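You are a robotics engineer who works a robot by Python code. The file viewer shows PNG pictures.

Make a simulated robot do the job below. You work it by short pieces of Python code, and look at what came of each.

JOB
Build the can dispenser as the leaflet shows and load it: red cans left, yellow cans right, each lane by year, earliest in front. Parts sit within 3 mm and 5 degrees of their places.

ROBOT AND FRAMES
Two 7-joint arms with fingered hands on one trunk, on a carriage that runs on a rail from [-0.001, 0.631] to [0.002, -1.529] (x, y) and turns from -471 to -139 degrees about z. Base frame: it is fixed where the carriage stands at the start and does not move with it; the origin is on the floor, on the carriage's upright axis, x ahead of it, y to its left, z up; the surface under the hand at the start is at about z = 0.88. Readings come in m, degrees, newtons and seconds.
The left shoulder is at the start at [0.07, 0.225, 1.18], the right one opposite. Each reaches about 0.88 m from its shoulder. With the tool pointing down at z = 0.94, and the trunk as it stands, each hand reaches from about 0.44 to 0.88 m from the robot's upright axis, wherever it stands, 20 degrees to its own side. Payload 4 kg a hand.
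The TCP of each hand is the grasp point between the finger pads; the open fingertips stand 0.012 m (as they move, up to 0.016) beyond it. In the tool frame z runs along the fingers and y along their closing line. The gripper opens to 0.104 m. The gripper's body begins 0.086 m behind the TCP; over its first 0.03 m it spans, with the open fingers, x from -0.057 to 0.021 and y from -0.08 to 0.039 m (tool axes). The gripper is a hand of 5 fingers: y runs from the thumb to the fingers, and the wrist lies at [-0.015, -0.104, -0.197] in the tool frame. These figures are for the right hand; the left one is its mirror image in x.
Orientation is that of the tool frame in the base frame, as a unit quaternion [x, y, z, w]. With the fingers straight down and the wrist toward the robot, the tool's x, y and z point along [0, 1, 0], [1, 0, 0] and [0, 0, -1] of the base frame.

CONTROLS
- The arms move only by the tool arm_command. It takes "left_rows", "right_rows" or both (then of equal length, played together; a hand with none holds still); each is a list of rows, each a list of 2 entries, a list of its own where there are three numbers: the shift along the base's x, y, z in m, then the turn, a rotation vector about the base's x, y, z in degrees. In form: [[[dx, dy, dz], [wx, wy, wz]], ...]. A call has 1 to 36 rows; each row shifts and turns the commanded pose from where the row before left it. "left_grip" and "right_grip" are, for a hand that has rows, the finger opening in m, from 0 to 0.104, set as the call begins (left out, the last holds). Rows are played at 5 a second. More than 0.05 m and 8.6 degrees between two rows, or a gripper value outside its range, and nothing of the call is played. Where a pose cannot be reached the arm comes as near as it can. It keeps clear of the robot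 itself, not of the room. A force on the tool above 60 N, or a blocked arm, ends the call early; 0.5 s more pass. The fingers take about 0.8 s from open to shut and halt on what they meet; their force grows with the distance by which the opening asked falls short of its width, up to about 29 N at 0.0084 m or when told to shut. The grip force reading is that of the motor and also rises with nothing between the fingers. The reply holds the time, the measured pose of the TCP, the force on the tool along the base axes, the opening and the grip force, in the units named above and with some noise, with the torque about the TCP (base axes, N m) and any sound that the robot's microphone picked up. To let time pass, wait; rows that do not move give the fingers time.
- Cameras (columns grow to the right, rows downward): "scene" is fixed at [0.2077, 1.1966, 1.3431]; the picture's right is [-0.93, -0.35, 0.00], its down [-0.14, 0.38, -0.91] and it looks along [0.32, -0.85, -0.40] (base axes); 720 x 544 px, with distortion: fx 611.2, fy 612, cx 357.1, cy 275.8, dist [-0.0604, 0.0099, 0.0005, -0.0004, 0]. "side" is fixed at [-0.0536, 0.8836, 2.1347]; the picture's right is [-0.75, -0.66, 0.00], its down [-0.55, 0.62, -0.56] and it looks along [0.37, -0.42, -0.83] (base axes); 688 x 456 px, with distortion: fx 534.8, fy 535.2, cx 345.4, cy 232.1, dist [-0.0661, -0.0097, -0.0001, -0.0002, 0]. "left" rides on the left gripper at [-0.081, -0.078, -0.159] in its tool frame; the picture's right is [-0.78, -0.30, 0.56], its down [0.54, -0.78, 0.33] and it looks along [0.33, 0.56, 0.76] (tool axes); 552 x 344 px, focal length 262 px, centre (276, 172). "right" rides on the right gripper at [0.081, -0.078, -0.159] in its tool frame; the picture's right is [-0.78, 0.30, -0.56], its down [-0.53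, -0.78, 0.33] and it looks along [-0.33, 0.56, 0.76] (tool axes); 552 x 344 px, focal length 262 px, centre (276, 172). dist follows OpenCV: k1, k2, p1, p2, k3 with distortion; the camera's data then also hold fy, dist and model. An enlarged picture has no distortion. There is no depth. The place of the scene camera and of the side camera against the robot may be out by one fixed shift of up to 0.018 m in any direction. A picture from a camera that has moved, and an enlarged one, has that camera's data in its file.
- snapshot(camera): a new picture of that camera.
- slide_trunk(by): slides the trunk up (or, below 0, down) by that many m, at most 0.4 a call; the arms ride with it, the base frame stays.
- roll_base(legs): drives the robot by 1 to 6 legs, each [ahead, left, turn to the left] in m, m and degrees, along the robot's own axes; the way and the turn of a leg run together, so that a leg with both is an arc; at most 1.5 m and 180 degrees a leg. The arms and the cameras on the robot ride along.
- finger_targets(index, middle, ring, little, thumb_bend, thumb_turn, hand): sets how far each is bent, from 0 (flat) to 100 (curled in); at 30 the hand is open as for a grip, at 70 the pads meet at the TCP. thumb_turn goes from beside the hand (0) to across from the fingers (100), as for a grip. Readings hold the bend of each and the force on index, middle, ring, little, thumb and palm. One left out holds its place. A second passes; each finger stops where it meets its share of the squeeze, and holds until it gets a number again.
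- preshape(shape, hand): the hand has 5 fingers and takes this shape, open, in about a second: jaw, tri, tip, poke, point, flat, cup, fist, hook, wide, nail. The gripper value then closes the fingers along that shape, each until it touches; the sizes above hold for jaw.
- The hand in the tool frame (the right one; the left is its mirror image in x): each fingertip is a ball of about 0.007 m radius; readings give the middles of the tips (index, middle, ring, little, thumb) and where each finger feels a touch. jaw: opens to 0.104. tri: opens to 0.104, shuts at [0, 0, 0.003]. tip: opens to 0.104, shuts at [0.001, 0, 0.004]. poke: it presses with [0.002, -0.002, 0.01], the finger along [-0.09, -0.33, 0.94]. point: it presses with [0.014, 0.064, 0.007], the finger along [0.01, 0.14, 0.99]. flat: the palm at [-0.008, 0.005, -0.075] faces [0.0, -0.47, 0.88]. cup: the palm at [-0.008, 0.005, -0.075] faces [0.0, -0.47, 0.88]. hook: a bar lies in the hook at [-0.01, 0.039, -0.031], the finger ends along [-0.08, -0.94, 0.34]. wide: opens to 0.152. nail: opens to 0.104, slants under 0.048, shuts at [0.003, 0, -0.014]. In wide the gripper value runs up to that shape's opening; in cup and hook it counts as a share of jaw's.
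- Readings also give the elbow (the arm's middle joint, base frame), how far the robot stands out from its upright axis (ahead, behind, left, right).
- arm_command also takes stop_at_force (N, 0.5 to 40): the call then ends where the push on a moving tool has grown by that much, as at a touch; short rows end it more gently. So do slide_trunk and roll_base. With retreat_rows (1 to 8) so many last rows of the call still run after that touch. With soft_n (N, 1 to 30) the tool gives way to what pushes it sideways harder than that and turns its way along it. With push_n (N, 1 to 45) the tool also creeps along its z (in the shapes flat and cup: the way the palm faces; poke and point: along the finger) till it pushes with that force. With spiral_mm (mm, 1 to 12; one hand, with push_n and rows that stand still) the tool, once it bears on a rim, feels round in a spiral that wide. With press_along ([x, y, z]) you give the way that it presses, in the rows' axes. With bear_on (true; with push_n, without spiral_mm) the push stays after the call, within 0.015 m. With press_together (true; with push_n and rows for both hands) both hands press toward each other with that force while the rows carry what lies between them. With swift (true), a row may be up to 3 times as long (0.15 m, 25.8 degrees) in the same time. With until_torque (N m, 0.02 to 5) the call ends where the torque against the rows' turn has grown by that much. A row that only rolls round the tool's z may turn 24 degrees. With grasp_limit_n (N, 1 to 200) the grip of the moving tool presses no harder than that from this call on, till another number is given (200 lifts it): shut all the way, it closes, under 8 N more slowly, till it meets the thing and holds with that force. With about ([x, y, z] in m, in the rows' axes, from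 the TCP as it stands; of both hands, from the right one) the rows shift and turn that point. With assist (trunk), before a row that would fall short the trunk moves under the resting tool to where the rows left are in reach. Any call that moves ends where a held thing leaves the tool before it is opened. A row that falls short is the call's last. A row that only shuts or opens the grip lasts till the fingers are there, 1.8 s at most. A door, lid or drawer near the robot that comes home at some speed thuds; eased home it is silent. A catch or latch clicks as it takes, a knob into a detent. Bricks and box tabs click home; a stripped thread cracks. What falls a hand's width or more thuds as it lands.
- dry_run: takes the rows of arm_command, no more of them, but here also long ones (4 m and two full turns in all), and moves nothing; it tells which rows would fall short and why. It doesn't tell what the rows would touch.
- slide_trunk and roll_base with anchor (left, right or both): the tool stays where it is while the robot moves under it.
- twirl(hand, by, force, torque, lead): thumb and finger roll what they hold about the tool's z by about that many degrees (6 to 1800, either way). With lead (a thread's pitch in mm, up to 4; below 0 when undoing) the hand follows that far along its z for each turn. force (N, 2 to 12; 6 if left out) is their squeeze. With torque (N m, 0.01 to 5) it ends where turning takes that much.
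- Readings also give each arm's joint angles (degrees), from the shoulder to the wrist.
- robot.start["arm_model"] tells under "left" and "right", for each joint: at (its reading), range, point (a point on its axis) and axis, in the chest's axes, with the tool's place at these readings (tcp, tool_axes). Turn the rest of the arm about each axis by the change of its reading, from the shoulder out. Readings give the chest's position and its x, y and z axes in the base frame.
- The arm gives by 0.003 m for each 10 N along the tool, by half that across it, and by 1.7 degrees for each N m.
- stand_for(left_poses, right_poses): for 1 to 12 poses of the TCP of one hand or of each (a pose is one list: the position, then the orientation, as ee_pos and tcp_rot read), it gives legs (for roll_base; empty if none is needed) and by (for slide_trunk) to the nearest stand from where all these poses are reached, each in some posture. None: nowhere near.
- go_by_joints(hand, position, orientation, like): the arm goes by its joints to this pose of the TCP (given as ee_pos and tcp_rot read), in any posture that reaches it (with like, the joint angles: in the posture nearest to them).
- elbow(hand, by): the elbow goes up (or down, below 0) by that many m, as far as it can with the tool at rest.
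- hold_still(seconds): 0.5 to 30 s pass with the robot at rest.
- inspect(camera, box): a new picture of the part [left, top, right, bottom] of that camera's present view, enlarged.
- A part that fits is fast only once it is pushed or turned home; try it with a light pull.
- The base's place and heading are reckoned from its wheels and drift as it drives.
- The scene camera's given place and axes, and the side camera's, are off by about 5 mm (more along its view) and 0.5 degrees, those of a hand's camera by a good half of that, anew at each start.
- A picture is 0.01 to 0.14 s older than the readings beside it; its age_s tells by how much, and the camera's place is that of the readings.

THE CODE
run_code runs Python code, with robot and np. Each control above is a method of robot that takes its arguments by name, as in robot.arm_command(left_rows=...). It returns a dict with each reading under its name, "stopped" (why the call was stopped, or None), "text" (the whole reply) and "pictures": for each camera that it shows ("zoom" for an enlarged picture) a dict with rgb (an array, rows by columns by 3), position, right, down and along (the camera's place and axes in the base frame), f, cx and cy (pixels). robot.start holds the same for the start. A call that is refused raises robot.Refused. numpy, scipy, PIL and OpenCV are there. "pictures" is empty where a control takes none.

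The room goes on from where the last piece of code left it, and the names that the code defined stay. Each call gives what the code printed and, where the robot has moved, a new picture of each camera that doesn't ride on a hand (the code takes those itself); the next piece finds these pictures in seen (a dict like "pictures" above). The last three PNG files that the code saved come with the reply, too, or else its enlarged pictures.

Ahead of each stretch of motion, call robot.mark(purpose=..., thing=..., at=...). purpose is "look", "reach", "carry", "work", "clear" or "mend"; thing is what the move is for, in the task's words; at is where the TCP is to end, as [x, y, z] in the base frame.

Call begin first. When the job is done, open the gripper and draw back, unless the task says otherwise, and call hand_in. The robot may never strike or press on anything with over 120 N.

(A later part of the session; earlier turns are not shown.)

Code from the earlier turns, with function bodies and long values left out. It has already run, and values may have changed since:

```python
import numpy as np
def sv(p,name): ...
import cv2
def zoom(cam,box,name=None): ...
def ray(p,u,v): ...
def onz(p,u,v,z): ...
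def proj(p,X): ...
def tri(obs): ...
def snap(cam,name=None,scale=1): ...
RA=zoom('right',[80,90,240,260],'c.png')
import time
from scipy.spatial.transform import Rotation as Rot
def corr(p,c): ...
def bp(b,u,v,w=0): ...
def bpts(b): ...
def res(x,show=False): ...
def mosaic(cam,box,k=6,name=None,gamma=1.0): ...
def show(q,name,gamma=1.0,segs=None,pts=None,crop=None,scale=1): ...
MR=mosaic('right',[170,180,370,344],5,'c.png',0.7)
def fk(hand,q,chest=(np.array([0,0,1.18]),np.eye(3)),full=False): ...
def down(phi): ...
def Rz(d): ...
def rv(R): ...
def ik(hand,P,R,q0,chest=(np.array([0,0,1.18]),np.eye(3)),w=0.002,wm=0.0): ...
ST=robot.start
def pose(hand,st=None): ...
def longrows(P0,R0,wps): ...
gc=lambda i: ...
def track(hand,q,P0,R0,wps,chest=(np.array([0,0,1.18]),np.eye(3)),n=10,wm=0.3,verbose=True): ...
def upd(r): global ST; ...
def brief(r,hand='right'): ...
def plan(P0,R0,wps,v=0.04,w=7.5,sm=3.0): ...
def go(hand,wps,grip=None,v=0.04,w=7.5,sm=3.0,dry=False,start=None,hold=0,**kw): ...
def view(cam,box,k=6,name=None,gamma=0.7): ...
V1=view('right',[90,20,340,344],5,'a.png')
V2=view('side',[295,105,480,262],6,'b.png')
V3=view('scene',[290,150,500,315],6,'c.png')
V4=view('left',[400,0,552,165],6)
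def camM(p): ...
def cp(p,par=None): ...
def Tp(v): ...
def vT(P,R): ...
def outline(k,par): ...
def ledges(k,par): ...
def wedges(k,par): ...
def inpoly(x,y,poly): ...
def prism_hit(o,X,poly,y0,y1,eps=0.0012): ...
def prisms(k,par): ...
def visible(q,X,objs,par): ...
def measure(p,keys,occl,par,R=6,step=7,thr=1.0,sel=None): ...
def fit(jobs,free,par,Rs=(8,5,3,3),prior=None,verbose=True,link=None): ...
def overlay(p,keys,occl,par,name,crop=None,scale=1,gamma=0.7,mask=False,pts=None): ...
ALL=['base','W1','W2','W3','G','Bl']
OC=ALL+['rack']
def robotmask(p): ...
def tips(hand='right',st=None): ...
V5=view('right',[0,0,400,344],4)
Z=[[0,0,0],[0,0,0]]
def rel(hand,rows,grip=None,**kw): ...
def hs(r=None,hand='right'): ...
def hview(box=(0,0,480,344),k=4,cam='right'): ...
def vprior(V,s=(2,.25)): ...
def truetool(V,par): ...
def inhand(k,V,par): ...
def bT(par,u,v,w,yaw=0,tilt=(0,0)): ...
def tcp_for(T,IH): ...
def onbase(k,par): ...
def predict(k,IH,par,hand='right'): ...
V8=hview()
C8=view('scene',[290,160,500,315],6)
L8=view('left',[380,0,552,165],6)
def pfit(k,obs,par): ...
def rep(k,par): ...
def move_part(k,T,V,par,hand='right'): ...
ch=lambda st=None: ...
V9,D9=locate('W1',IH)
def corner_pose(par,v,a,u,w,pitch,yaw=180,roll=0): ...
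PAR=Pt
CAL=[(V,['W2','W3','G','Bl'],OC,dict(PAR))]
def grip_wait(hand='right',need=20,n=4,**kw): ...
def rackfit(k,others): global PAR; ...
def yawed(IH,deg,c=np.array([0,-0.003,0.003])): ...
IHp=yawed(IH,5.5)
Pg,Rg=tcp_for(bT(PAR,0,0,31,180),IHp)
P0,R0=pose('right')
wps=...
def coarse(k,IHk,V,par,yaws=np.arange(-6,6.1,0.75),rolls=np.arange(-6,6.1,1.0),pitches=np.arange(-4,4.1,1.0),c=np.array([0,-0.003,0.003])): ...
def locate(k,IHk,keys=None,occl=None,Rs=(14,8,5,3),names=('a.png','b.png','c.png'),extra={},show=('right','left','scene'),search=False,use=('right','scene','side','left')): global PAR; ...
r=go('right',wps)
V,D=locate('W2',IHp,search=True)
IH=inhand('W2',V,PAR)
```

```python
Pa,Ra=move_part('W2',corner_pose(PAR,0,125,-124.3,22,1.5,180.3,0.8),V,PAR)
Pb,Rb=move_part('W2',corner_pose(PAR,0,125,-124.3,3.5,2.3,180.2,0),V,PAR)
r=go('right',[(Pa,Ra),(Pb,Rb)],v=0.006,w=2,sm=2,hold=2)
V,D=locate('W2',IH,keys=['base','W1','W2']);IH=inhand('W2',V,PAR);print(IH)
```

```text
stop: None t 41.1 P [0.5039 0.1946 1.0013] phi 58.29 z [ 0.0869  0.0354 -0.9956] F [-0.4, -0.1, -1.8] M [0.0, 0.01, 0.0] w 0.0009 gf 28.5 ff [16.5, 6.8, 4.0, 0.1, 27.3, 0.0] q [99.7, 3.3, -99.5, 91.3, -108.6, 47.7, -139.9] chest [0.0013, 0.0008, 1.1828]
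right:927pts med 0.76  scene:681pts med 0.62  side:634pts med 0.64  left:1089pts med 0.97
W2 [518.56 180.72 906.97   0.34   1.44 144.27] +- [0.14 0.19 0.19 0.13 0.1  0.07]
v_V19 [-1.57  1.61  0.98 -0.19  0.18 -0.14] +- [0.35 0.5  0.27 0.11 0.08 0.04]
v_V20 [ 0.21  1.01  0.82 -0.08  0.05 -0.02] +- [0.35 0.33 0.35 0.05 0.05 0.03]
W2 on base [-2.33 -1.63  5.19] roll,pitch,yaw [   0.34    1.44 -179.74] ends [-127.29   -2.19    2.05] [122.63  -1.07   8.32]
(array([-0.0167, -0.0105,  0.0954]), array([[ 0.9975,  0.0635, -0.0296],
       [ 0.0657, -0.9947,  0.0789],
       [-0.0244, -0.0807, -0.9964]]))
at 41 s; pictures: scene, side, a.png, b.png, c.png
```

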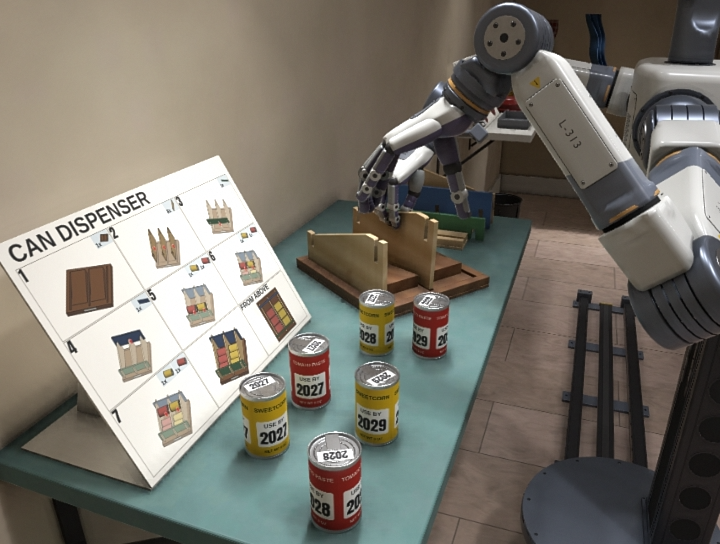

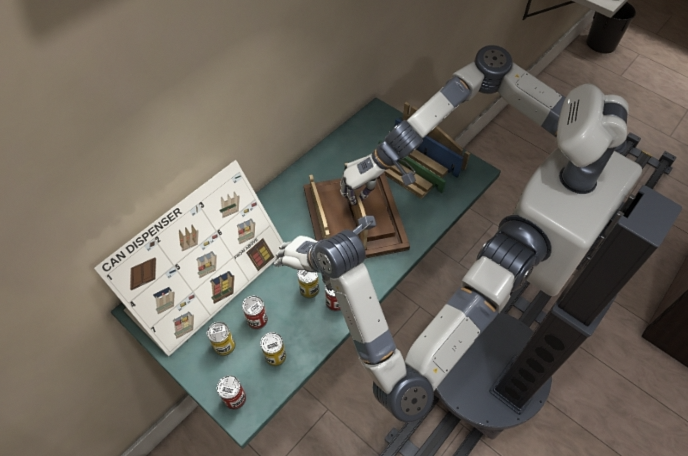

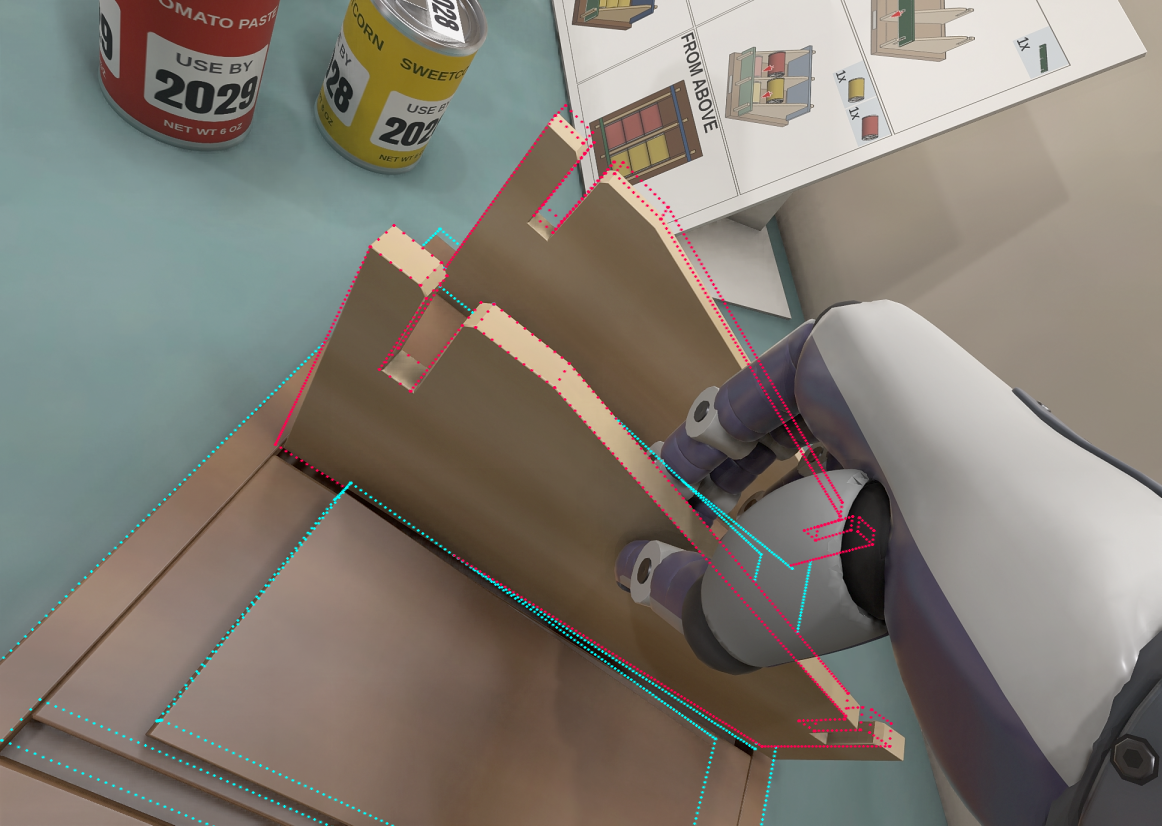

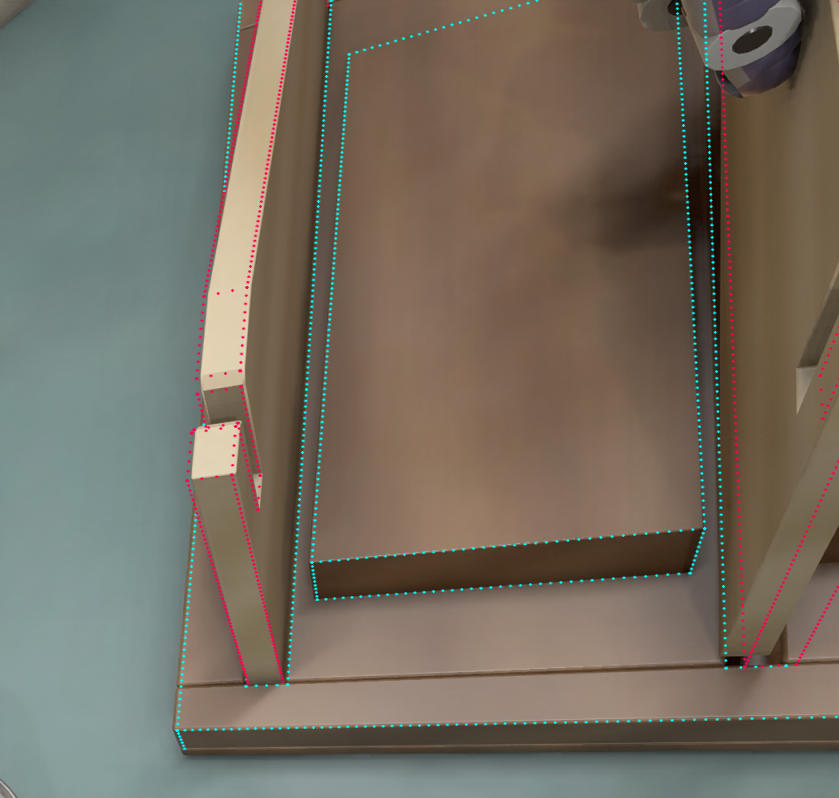

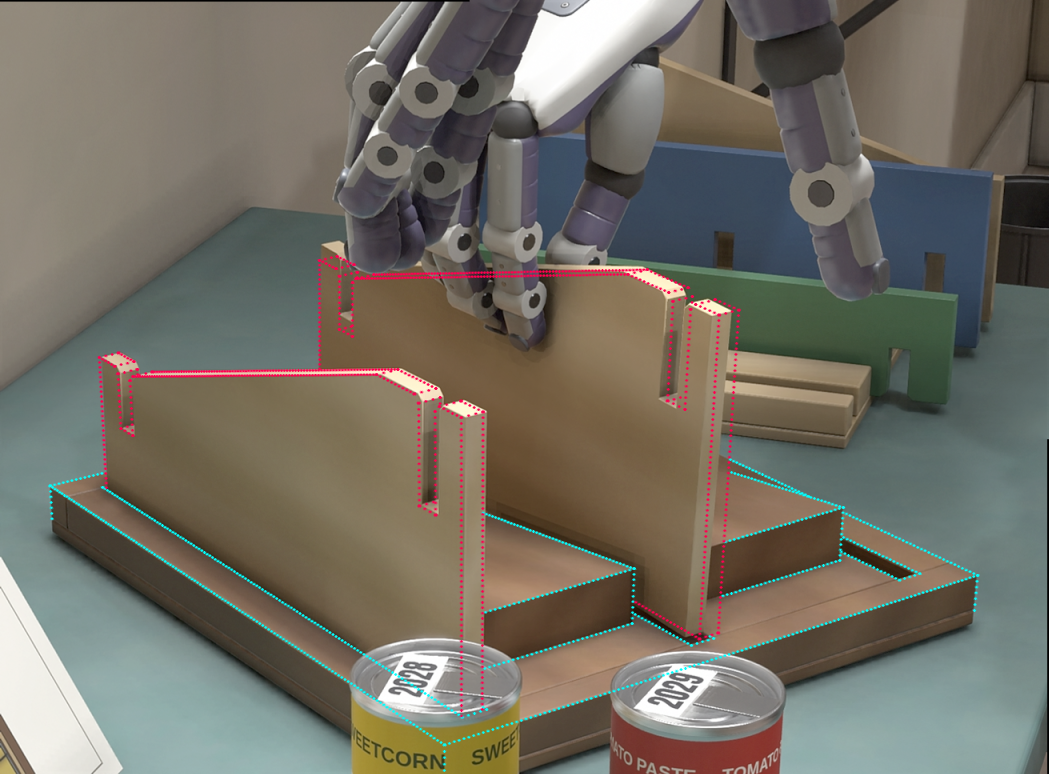

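```python
Dw2=D;Vw2=V
Vr=CAL[0][0]
# older views, each with the parts that have not moved since
def occ(par,k,name): 
    PAR[name]=np.array(par);return name
PAR['W1r']=np.array([509.21,-27.07,884.96,0,0,0]);PAR['W2r']=np.array([509.18,-107.23,884.93,0,0,0])
PAR['W1a']=np.array([582.52,258.21,927.89,3.72,1.83,138.86]);PAR['W1b']=np.array([581.12,261.43,909.6,0.53,2.43,143.16])
rk=['base','W1r','W2r','W3','G','Bl'];ork=rk+['rack']
JC=[(V1,rk,ork),(V2,rk,ork),(V3,rk,ork),(V4,['base'],ork),(MR,rk,ork),(RA,['base'],ork),(V5,rk,ork),(Vr,['W2r','W3','G','Bl'],['W2r','W3','G','Bl','rack']),
    (V8,['base','W1a'],['base','W1a']),(C8,['base','W1a','W2r','G'],['base','W1a','W2r','G','rack']),(L8,['base','W1a'],['base','W1a']),(V9,['base','W1b'],['base','W1b']),(D9['scene'],['base','W1b'],['base','W1b']),(D9['left'],['base','W1b'],['base','W1b'])]
vs=[j[0]['id'] for j in JC if 'id' in j[0]]
free={'cam_scene':None,'cam_side':None,'cam_right':None,'cam_left':None,'base':[0,1,2,5],'W1r':[0,1,2,5],'W2r':[0,1,2,5],'W3':[0,1,2,5],'G':[0,1,2,5],'Bl':[0,1,2,5],'W1a':None,'W1b':None,'bdim':range(9),'wdim':None,'gdim':None,'ldim':None}
free.update({'v_'+v:None for v in vs})
pri={'v_'+v:(np.zeros(6),np.array([.7,.7,.7,.08,.08,.08])) for v in vs}
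t0=time.time();Pc=fit(JC,free,PAR,Rs=(4,3),prior=pri);print(time.time()-t0)
```

```text
right:1488pts med 0.25  side:1283pts med 0.24  scene:1554pts med 0.41  left:1178pts med 0.31  right:785pts med 0.16  right:506pts med 0.51  right:1184pts med 0.25  right:1050pts med 0.24  right:1152pts med 0.23  scene:1476pts med 0.43  left:1249pts med 0.35  right:1216pts med 0.26  scene:889pts med 0.50  left:1185pts med 0.39
cam_scene [  0.23 -10.97  -7.3   -0.08   0.27   0.52] +- [2.62 1.83 3.01 0.03 0.12 0.06]
cam_side [-0.18  0.57 -8.56  0.14  0.22 -0.02] +- [3.06 2.75 3.8  0.09 0.11 0.12]
cam_right [-1.96 -0.88 -0.07 -0.04 -0.11  0.04] +- [0.98 0.68 1.37 0.09 0.06 0.11]
cam_left [ 2.05 -2.27 -1.17 -0.08 -0.12  0.27] +- [1.2  1.02 1.47 0.09 0.07 0.11]
base [522.09 179.64 901.22   0.     0.   -36.1 ] +- [0.38 0.39 1.9  0.13]
W1r [509.4  -28.16 884.33   0.     0.    -0.12] +- [0.47 0.5  1.93 0.14]
W2r [ 509.17 -108.27  884.36    0.      0.     -0.14] +- [0.61 0.68 1.93 0.14]
W3 [ 508.96 -188.76  884.32   -0.18    0.     -0.16] +- [0.77 0.91 1.94 0.16]
G [509.22 -68.23 884.17   0.     0.    -0.18] +- [0.54 0.59 2.01 0.14]
Bl [ 509.01 -148.25  885.04    0.      0.     -0.17] +- [0.7  0.8  2.6  0.15]
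W1a [583.55 257.01 927.14   3.66   1.84 138.72] +- [0.54 0.56 1.87 0.06 0.06 0.14]
W1b [582.16 260.31 909.01   0.47   2.45 143.02] +- [0.55 0.57 1.89 0.06 0.06 0.14]
bdim [279.92 248.78 252.86 102.21  10.21  79.67 100.82 -99.74  21.95  21.  ] +- [0.75 0.67 0.7  0.27 0.05 0.22 0.28 0.27 0.09]
wdim [249.94   8.85 124.73  71.64  15.01   9.66   2.47  84.62  45.75  75.26] +- [0.68 0.04 0.36 0.24 0.06 0.06 0.06 0.28 0.41 0.28]
gdim [249.77   8.61  49.76  23.95   9.71] +- [0.71 0.07 0.61 0.91 0.39]
ldim [249.95   8.82  84.08  44.51   9.73] +- [0.72 0.09 1.74 1.83 0.55]
v_V1 [ 0.55 -0.33 -0.43  0.04 -0.04  0.08] +- [0.43 0.41 0.31 0.05 0.05 0.04]
v_V0 [-0.35 -0.4  -0.3  -0.02  0.03  0.  ] +- [0.55 0.51 0.44 0.05 0.06 0.05]
v_V5 [-0.52  0.65  0.15  0.01  0.06 -0.03] +- [0.43 0.41 0.36 0.05 0.05 0.04]
v_V15 [ 0.28 -0.21 -0.04 -0.06  0.01 -0.02] +- [0.45 0.46 0.34 0.06 0.06 0.05]
v_V8 [-0.39 -0.02  0.2  -0.02  0.04 -0.06] +- [0.47 0.48 0.32 0.06 0.05 0.04]
v_L8 [ 0.13 -0.11 -0.48 -0.   -0.   -0.  ] +- [0.33 0.34 0.33 0.05 0.05 0.03]
v_V9 [0.34 0.66 0.34 0.06 0.01 0.03] +- [0.47 0.49 0.34 0.06 0.05 0.04]
v_V10 [ 0.05 -0.3  -0.22  0.03 -0.01  0.  ] +- [0.34 0.34 0.33 0.05 0.05 0.03]
74.95388126373291
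at 41 s; pictures: none, as the robot has not moved
```

```python
PAR=Pc
PAR['rack']=PAR['W1r'].copy()
PAR['W1']=vT(*bT(PAR,-0.4,102.2,-14.3,180))
def refit(k,IHk,D,keys,occl=None,search=True,extra={},Rs=(10,6,4,3),use=('right','scene','side','left'),show=('right','left','scene'),rng=(3,3,2)):
    global PAR
    occl=occl or OC;V,L=D['right'],D['left'];Pt=dict(PAR);Pt['v_'+V['id']]=np.zeros(6);Pt['v_'+L['id']]=np.zeros(6)
    if IHk is not None:
        P,R=truetool(V,Pt);Pt[k]=vT(P+R@IHk[0],R@IHk[1])
    Pt=fit([(V,['base'],occl)],{'v_'+V['id']:None},Pt,Rs=(14,8,4),prior=vprior(V,(1,.12)),verbose=False)
    if IHk is not None:
        if search: IHk=coarse(k,IHk,V,Pt,np.arange(-rng[0],rng[0]+.1,0.5),np.arange(-rng[1],rng[1]+.1,0.75),np.arange(-rng[2],rng[2]+.1,1.0))
        P,R=truetool(V,Pt);Pt[k]=vT(P+R@IHk[0],R@IHk[1])
        Pt=fit([(V,[k],occl)],{k:None},Pt,Rs=(14,8,4),verbose=False)
    Pt=fit([(D[c],keys,occl) for c in use],{k:None,'v_'+V['id']:None,'v_'+L['id']:None,**extra},Pt,Rs=Rs,prior={**vprior(V,(1,.12)),**vprior(L,(.7,.07))})
    PAR=Pt;rep(k,PAR)
    for n,c in zip(('a.png','b.png','c.png'),show): overlay(D[c],keys,occl,PAR,n,scale=0.6 if c=='right' else 0.8)
    return inhand(k,V,PAR)
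def shots(left=(380,0,552,165)):
    V=hview();S=view('side',[295,110,430,262],6);C=view('scene',[290,160,500,315],6);L=hview(left,6,'left')
    V['hide']=[[(1180,900),(1300,790),(1480,780),(1950,700),(1950,1400),(1700,1400),(1480,1060),(1250,1130),(1140,1080)]]
    C['hide']=[[(430,790),(990,800),(990,980),(430,980)]]
    return V,{'right':V,'left':L,'scene':C,'side':S}
IHw=(np.array([-0.0168,-0.0102,0.0913]),Rot.from_matrix(np.array([[0.9981,0.0585,-0.0184],[0.0597,-0.9953,0.076],[-0.0139,-0.077,-0.9969]])).as_matrix())
V,D=Vw2,Dw2
IH=refit('W2',IHw,D,['base','W1','W2'],extra={'W1':[0,1,3,5]});print(IH);rep('W1',PAR)
```

```text
coarse [(np.float64(6.46), np.float64(2.5), np.float64(0.0), np.float64(-2.0)), (np.float64(6.44), np.float64(2.0), np.float64(0.0), np.float64(-2.0))]
right:1325pts med 0.32  scene:877pts med 0.61  side:653pts med 0.34  left:1260pts med 0.37
W2 [522.6  179.45 909.61  -0.29   2.77 142.93] +- [0.07 0.07 0.12 0.05 0.06 0.03]
v_V19 [-0.18  1.52  0.4   0.15  0.   -0.02] +- [0.19 0.24 0.14 0.06 0.04 0.03]
v_V20 [ 0.22  0.01 -0.1  -0.01  0.01 -0.  ] +- [0.25 0.27 0.28 0.04 0.04 0.02]
W1 [581.99 262.45 886.92  -0.04   0.   143.83] +- [0.11 0.13 0.08 0.04]
W2 on base [0.52 0.14 8.39] roll,pitch,yaw [ -0.29   2.77 179.02] ends [-124.32    2.27    2.36] [125.36  -1.99  14.43]
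(array([-0.02  , -0.0117,  0.0927]), array([[ 0.996 ,  0.0888, -0.0052],
       [ 0.0889, -0.993 ,  0.0775],
       [ 0.0017, -0.0777, -0.997 ]]))
W1 on base [ -0.39 102.2  -14.3 ] roll,pitch,yaw [ -0.04   0.   179.92] ends [-125.39  102.37  -14.3 ] [124.61 102.03 -14.3 ]
at 41 s; pictures: a.png, b.png, c.png
```

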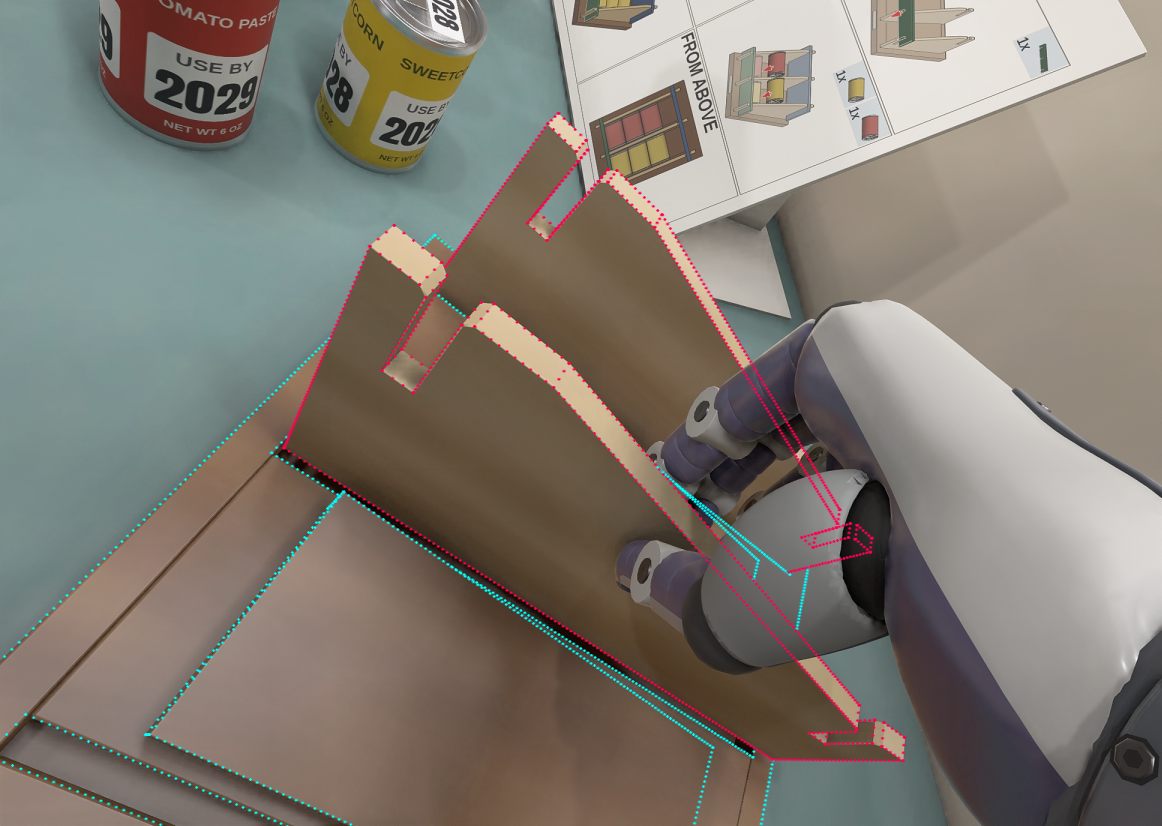

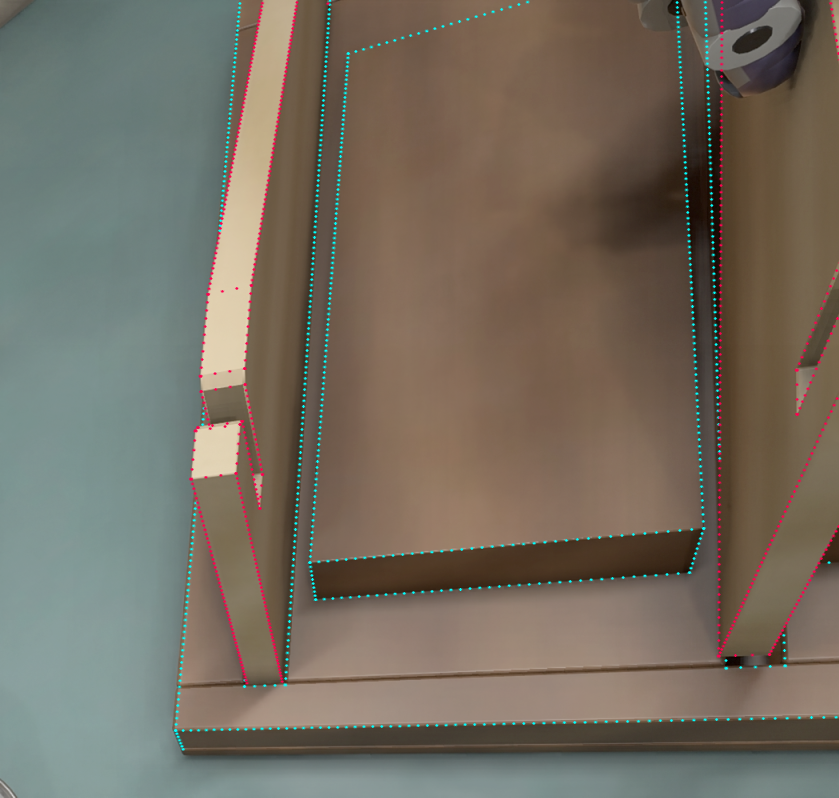

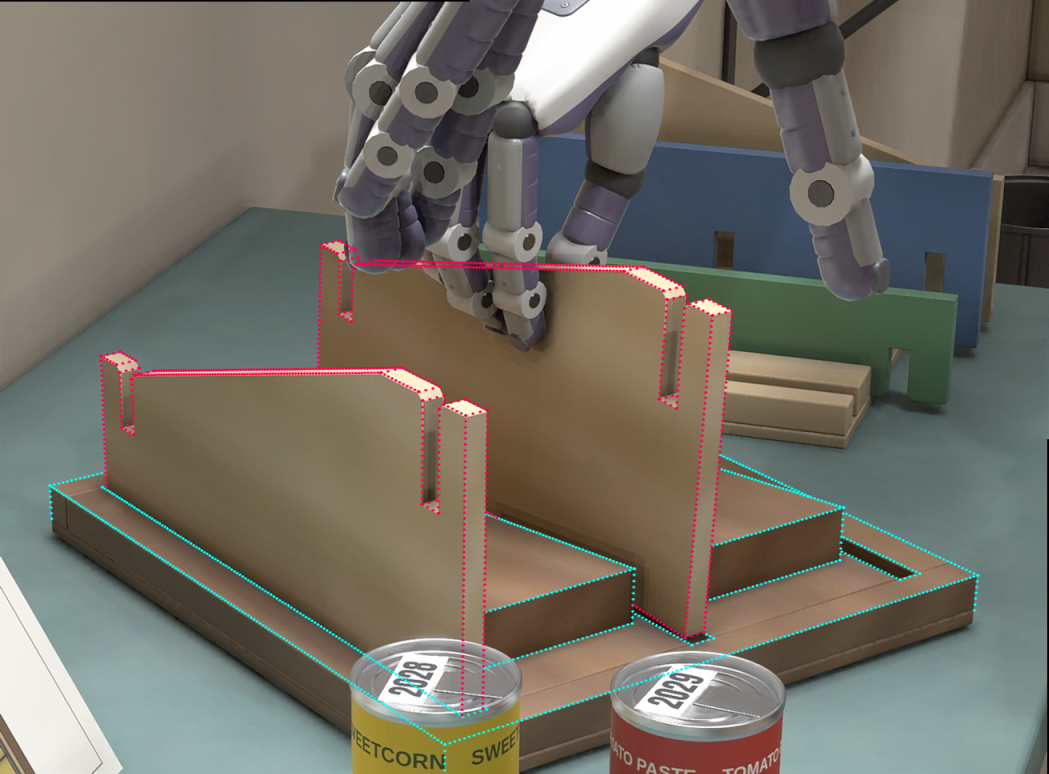

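```python
Pb,Rb=move_part('W2',corner_pose(PAR,-0.3,125,-124.3,1.6,2.6,180.1,-0.2),V,PAR)
r=go('right',[(Pb,Rb)],v=0.002,w=0.6,sm=1,hold=1)
V,D=shots();IH=refit('W2',IH,D,['base','W1','W2'],rng=(2,1.5,1));print(IH)
```

```text
stop: None t 42.1 P [0.5048 0.1924 0.9998] phi 59.13 z [ 0.0872  0.038  -0.9955] F [0.6, 0.2, -1.1] M [0.0, 0.02, -0.01] w 0.001 gf 29.0 ff [16.3, 6.9, 3.5, 0.1, 26.9, 0.0] q [99.5, 3.5, -99.5, 91.2, -108.1, 47.2, -141.3] chest [0.0013, 0.0008, 1.1828]
coarse [(np.float64(6.51), np.float64(1.5), np.float64(0.75), np.float64(1.0)), (np.float64(6.5), np.float64(1.5), np.float64(0.0), np.float64(1.0))]
right:1174pts med 0.49  scene:834pts med 0.62  side:645pts med 0.39  left:1173pts med 0.40
W2 [522.93 173.95 910.44   0.98   4.18 142.76] +- [0.1  0.12 0.17 0.07 0.08 0.05]
v_V21 [-0.49 -0.05 -0.26  0.05 -0.05  0.06] +- [0.21 0.26 0.16 0.06 0.05 0.03]
v_V22 [ 0.23 -0.12 -0.09 -0.    0.01  0.02] +- [0.24 0.21 0.27 0.04 0.04 0.02]
W2 on base [ 4.03 -4.11  9.22] roll,pitch,yaw [  0.98   4.18 178.86] ends [-120.61   -1.63    0.1 ] [128.67  -6.59  18.33]
(array([-0.0205, -0.0136,  0.0897]), array([[ 0.9941,  0.1076,  0.0152],
       [ 0.1055, -0.989 ,  0.1037],
       [ 0.0262, -0.1014, -0.9945]]))
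at 42 s; pictures: scene, side, a.png, b.png, c.png
```

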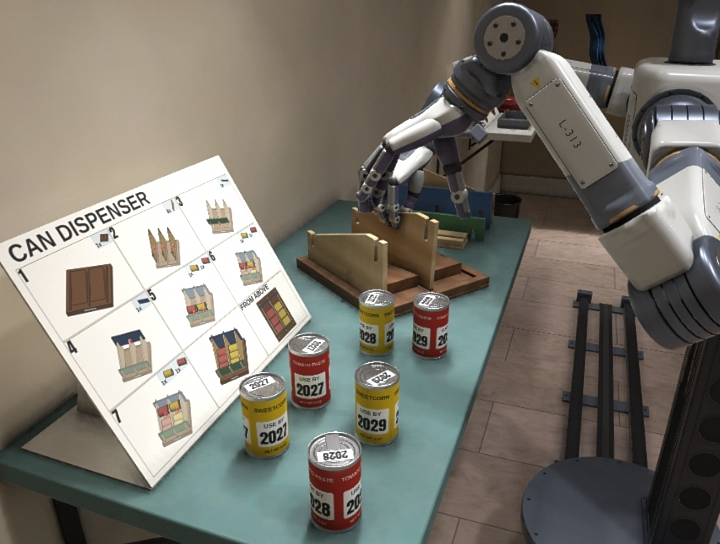

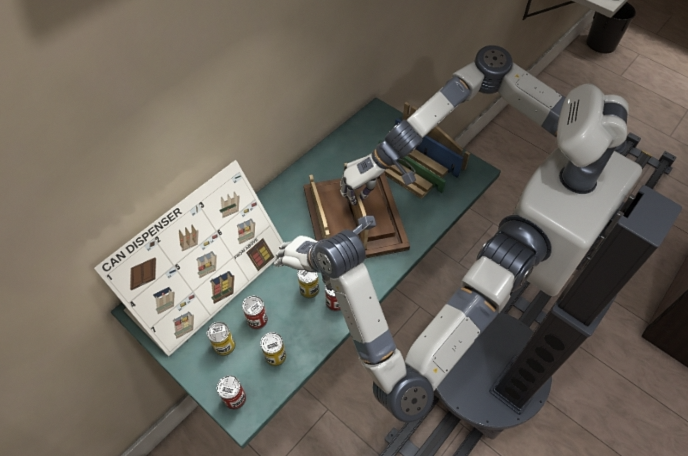

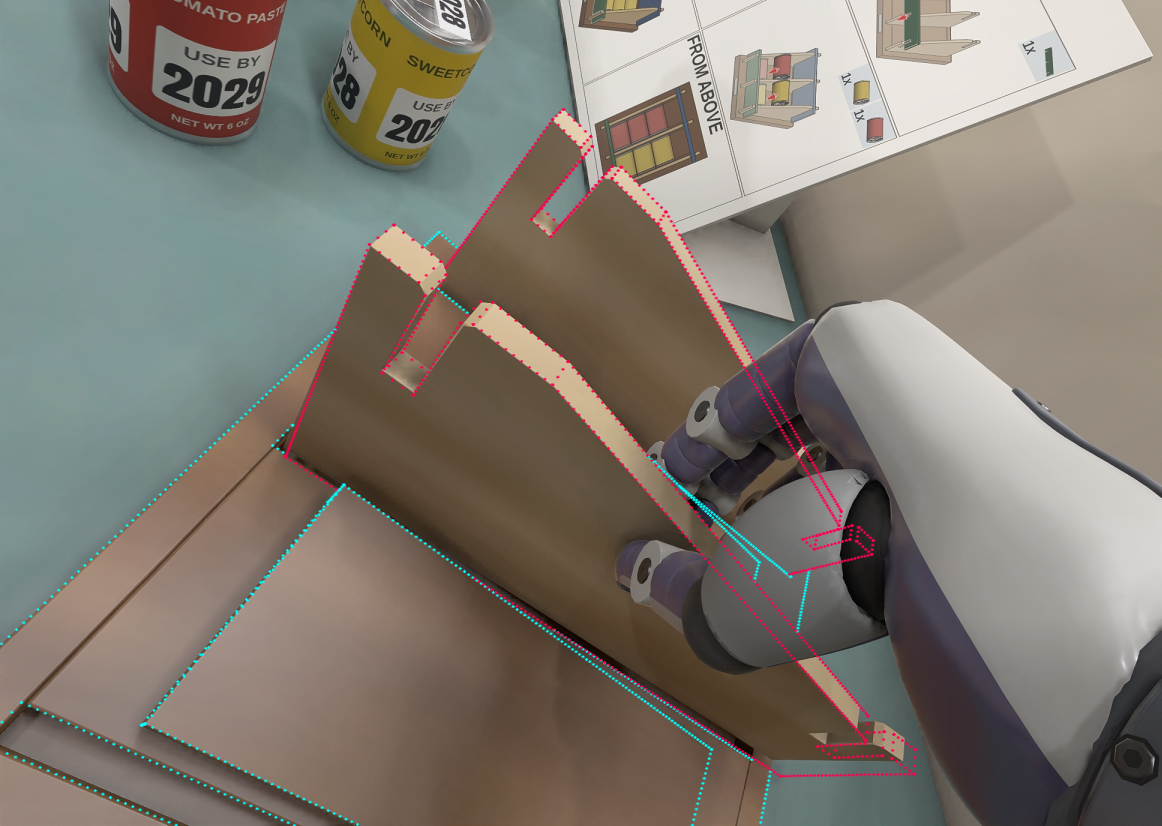

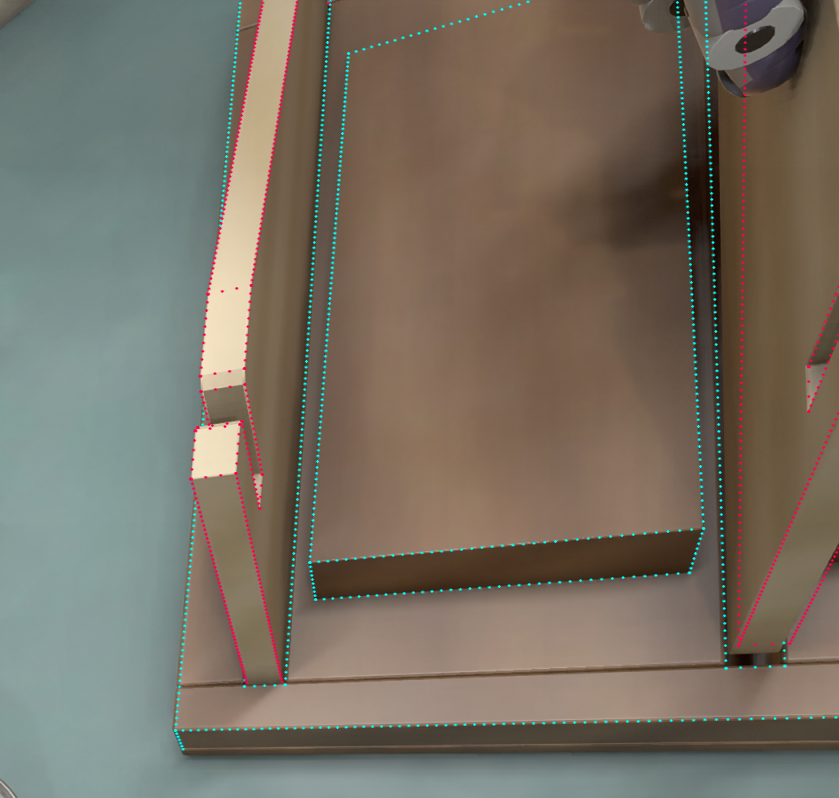

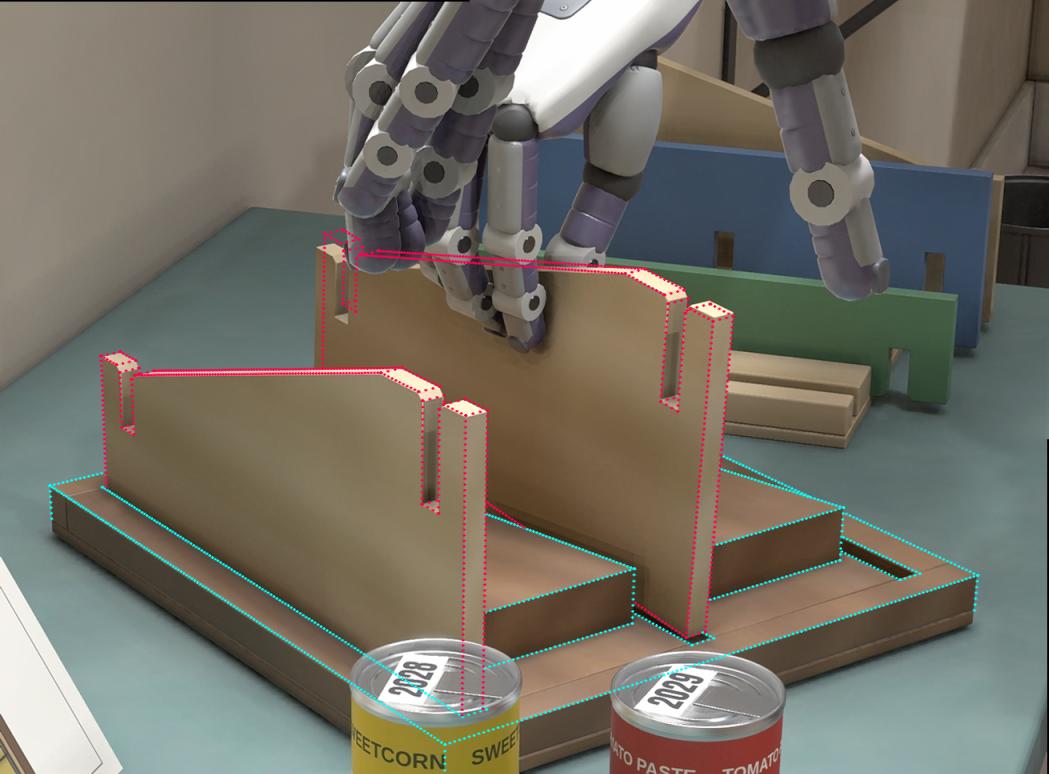

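```python
def score(k,D,occl,par,use):
    n=0
    for c in use:
        p=D[c];q=cp(p,par);E=wedges(k,par)
        for _,ids,ss,tg,nn in measure(p,[k],occl,par,R=3):
            X=E[ids,0]*(1-ss[:,None])+E[ids,1]*ss[:,None];r=((proj(q,X)-tg)*nn).sum(1);n+=np.exp(-r**2).sum()
    return n
def refit(k,IHk,D,keys,occl=None,search=False,extra={},use=('right','scene','side','left'),show=('right','left','scene'),rng=(6,6,4),ref=('base',)):
    global PAR
    occl=occl or OC;V,L=D['right'],D['left'];Pt=dict(PAR);Pt['v_'+V['id']]=np.zeros(6);Pt['v_'+L['id']]=np.zeros(6)
    P,R=truetool(V,Pt);Pt[k]=vT(P+R@IHk[0],R@IHk[1])
    Pt=fit([(V,list(ref),occl)],{'v_'+V['id']:None},Pt,Rs=(14,8,4),prior=vprior(V,(1,.12)),verbose=False)
    cands=[(IHk,(6,3)),(IHk,(14,8,4))]
    if search:
        c1=coarse(k,IHk,V,Pt,np.arange(-rng[0],rng[0]+.1,0.75),np.arange(-rng[1],rng[1]+.1,1.0),np.arange(-rng[2],rng[2]+.1,1.0));cands+=[(c1,(14,8,4)),(c1,(24,14,8,4))]
    res=[];P,R=truetool(V,Pt)
    for I,Rs in cands:
        p2=dict(Pt);p2[k]=vT(P+R@I[0],R@I[1])
        p2=fit([(D[c],[k],occl) for c in use],{k:None},p2,Rs=Rs,verbose=False);res.append((score(k,D,occl,p2,use),p2))
    print('scores',[round(s) for s,_ in res]);Pt=max(res,key=lambda x:x[0])[1]
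    Pt=fit([(D[c],keys,occl) for c in use],{k:None,'v_'+V['id']:None,'v_'+L['id']:None,**extra},Pt,Rs=(8,5,3),prior={**vprior(V,(1,.12)),**vprior(L,(.7,.07))})
    PAR=Pt;rep(k,PAR)
    for n,c in zip(('a.png','b.png','c.png'),show): overlay(D[c],keys,occl,PAR,n,scale=0.6 if c=='right' else 0.8)
    return inhand(k,V,PAR)
IHw=(np.array([-0.02,-0.0117,0.0927]),Rot.from_matrix(np.array([[0.996,0.0888,-0.0052],[0.0889,-0.993,0.0775],[0.0017,-0.0777,-0.997]])).as_matrix())
IH=refit('W2',IHw,D,['base','W1','W2']);print(IH)
```

```text
scores [315, 797]
right:1336pts med 0.32  scene:874pts med 0.58  side:656pts med 0.36  left:1264pts med 0.37
W2 [523.48 178.68 908.3   -0.3    2.75 143.71] +- [0.07 0.07 0.12 0.05 0.06 0.03]
v_V21 [-0.32 -0.1  -0.25  0.06 -0.02  0.08] +- [0.18 0.23 0.13 0.05 0.04 0.02]
v_V22 [ 0.3  -0.02 -0.11 -0.01  0.02  0.01] +- [0.24 0.21 0.26 0.03 0.04 0.02]
W2 on base [1.69 0.04 7.08] roll,pitch,yaw [ -0.3    2.75 179.81] ends [-123.16    0.46    1.08] [126.55  -0.38  13.07]
(array([-0.0184, -0.0094,  0.092 ]), array([[ 0.9958,  0.0913, -0.0067],
       [ 0.0915, -0.9928,  0.0778],
       [ 0.0005, -0.0781, -0.9969]]))
at 42 s; pictures: a.png, b.png, c.png
```

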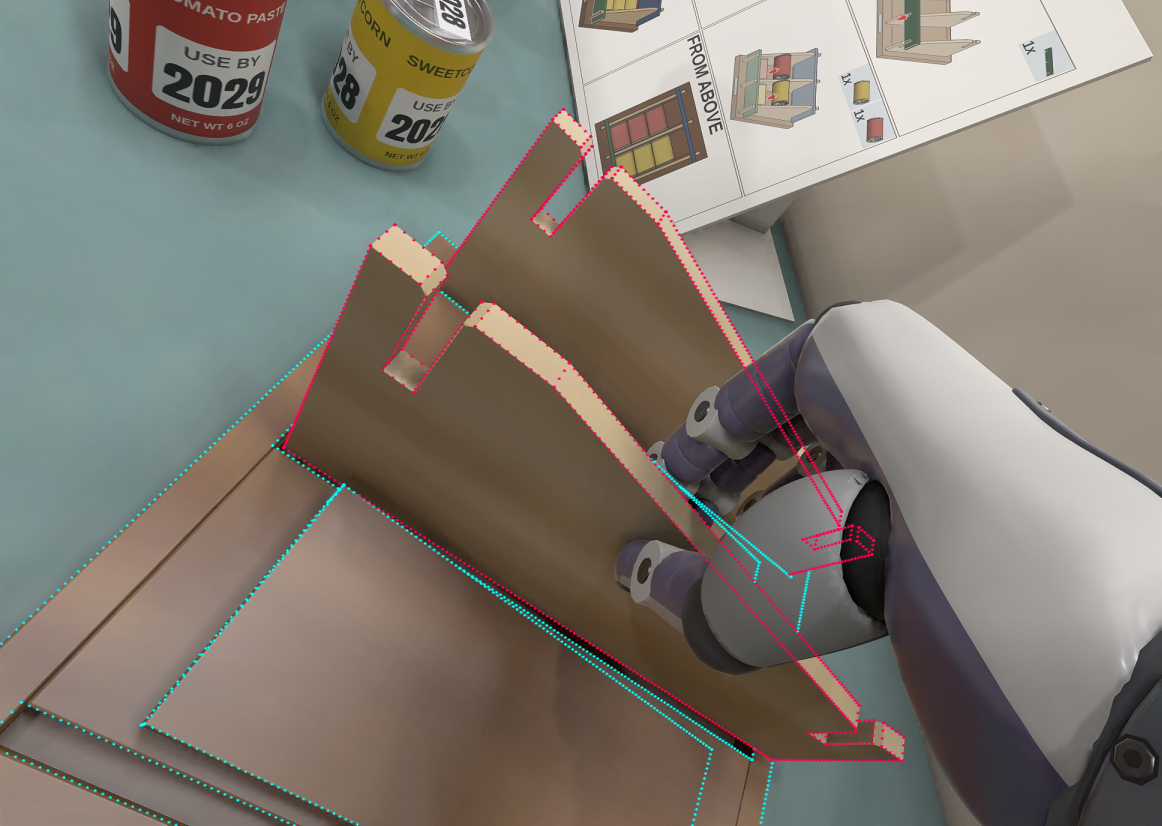

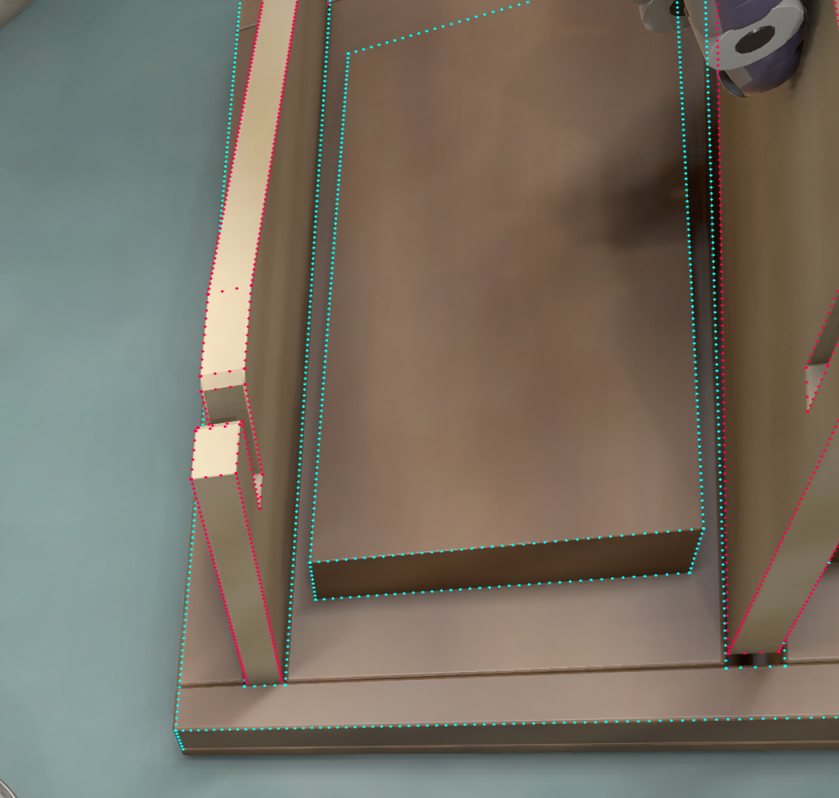

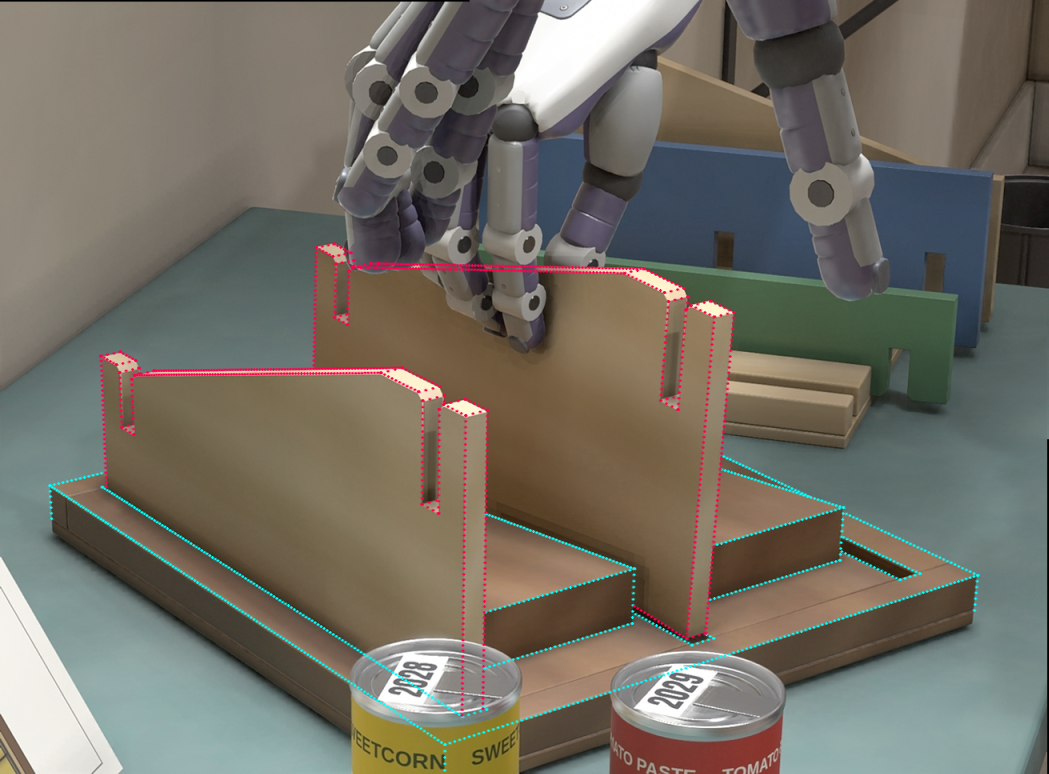

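```python
Pa,Ra=move_part('W2',corner_pose(PAR,-0.1,125,-124.0,0,2.75,179.95,-0.3),V,PAR)
Pb,Rb=move_part('W2',corner_pose(PAR,-0.15,125,-124.9,-4.5,2.6,180.05,-0.3),V,PAR)
r=go('right',[(Pa,Ra,0.001),(Pb,Rb)],v=0.0015,w=0.4,sm=1,hold=1,stop_at_force=4)
V,D=shots();IH=refit('W2',IH,D,['base','W1','W2'],show=('right','left'));print(IH)
```

```text
stop: None t 43.7 P [0.5033 0.1935 0.9931] phi 59.13 z [ 0.0872  0.038  -0.9955] F [0.7, -0.3, -1.1] M [0.01, 0.01, 0.0] w 0.0006 gf 28.7 ff [17.6, 5.2, 3.6, 0.1, 26.2, 0.0] q [99.0, 3.5, -99.9, 91.4, -109.0, 46.9, -140.6] chest [0.0013, 0.0008, 1.1828]
scores [697, 695]
right:1284pts med 0.38  scene:877pts med 0.67  side:644pts med 0.37  left:1214pts med 0.36
W2 [521.52 179.26 902.15  -0.38   2.11 143.36] +- [0.07 0.08 0.11 0.06 0.05 0.03]
v_V23 [-0.1   0.39  0.39  0.08 -0.07 -0.05] +- [0.2  0.23 0.14 0.05 0.05 0.03]
v_V24 [ 0.32  0.09 -0.17 -0.01  0.02 -0.  ] +- [0.24 0.21 0.26 0.03 0.04 0.02]
W2 on base [-0.24 -0.65  0.93] roll,pitch,yaw [ -0.38   2.11 179.45] ends [-125.15    0.54   -3.69] [124.67  -1.84   5.54]
(array([-0.018 , -0.0106,  0.0921]), array([[ 0.9953,  0.0952, -0.0181],
       [ 0.0963, -0.9924,  0.0764],
       [-0.0107, -0.0778, -0.9969]]))
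at 44 s; pictures: scene, side, a.png, b.png
```

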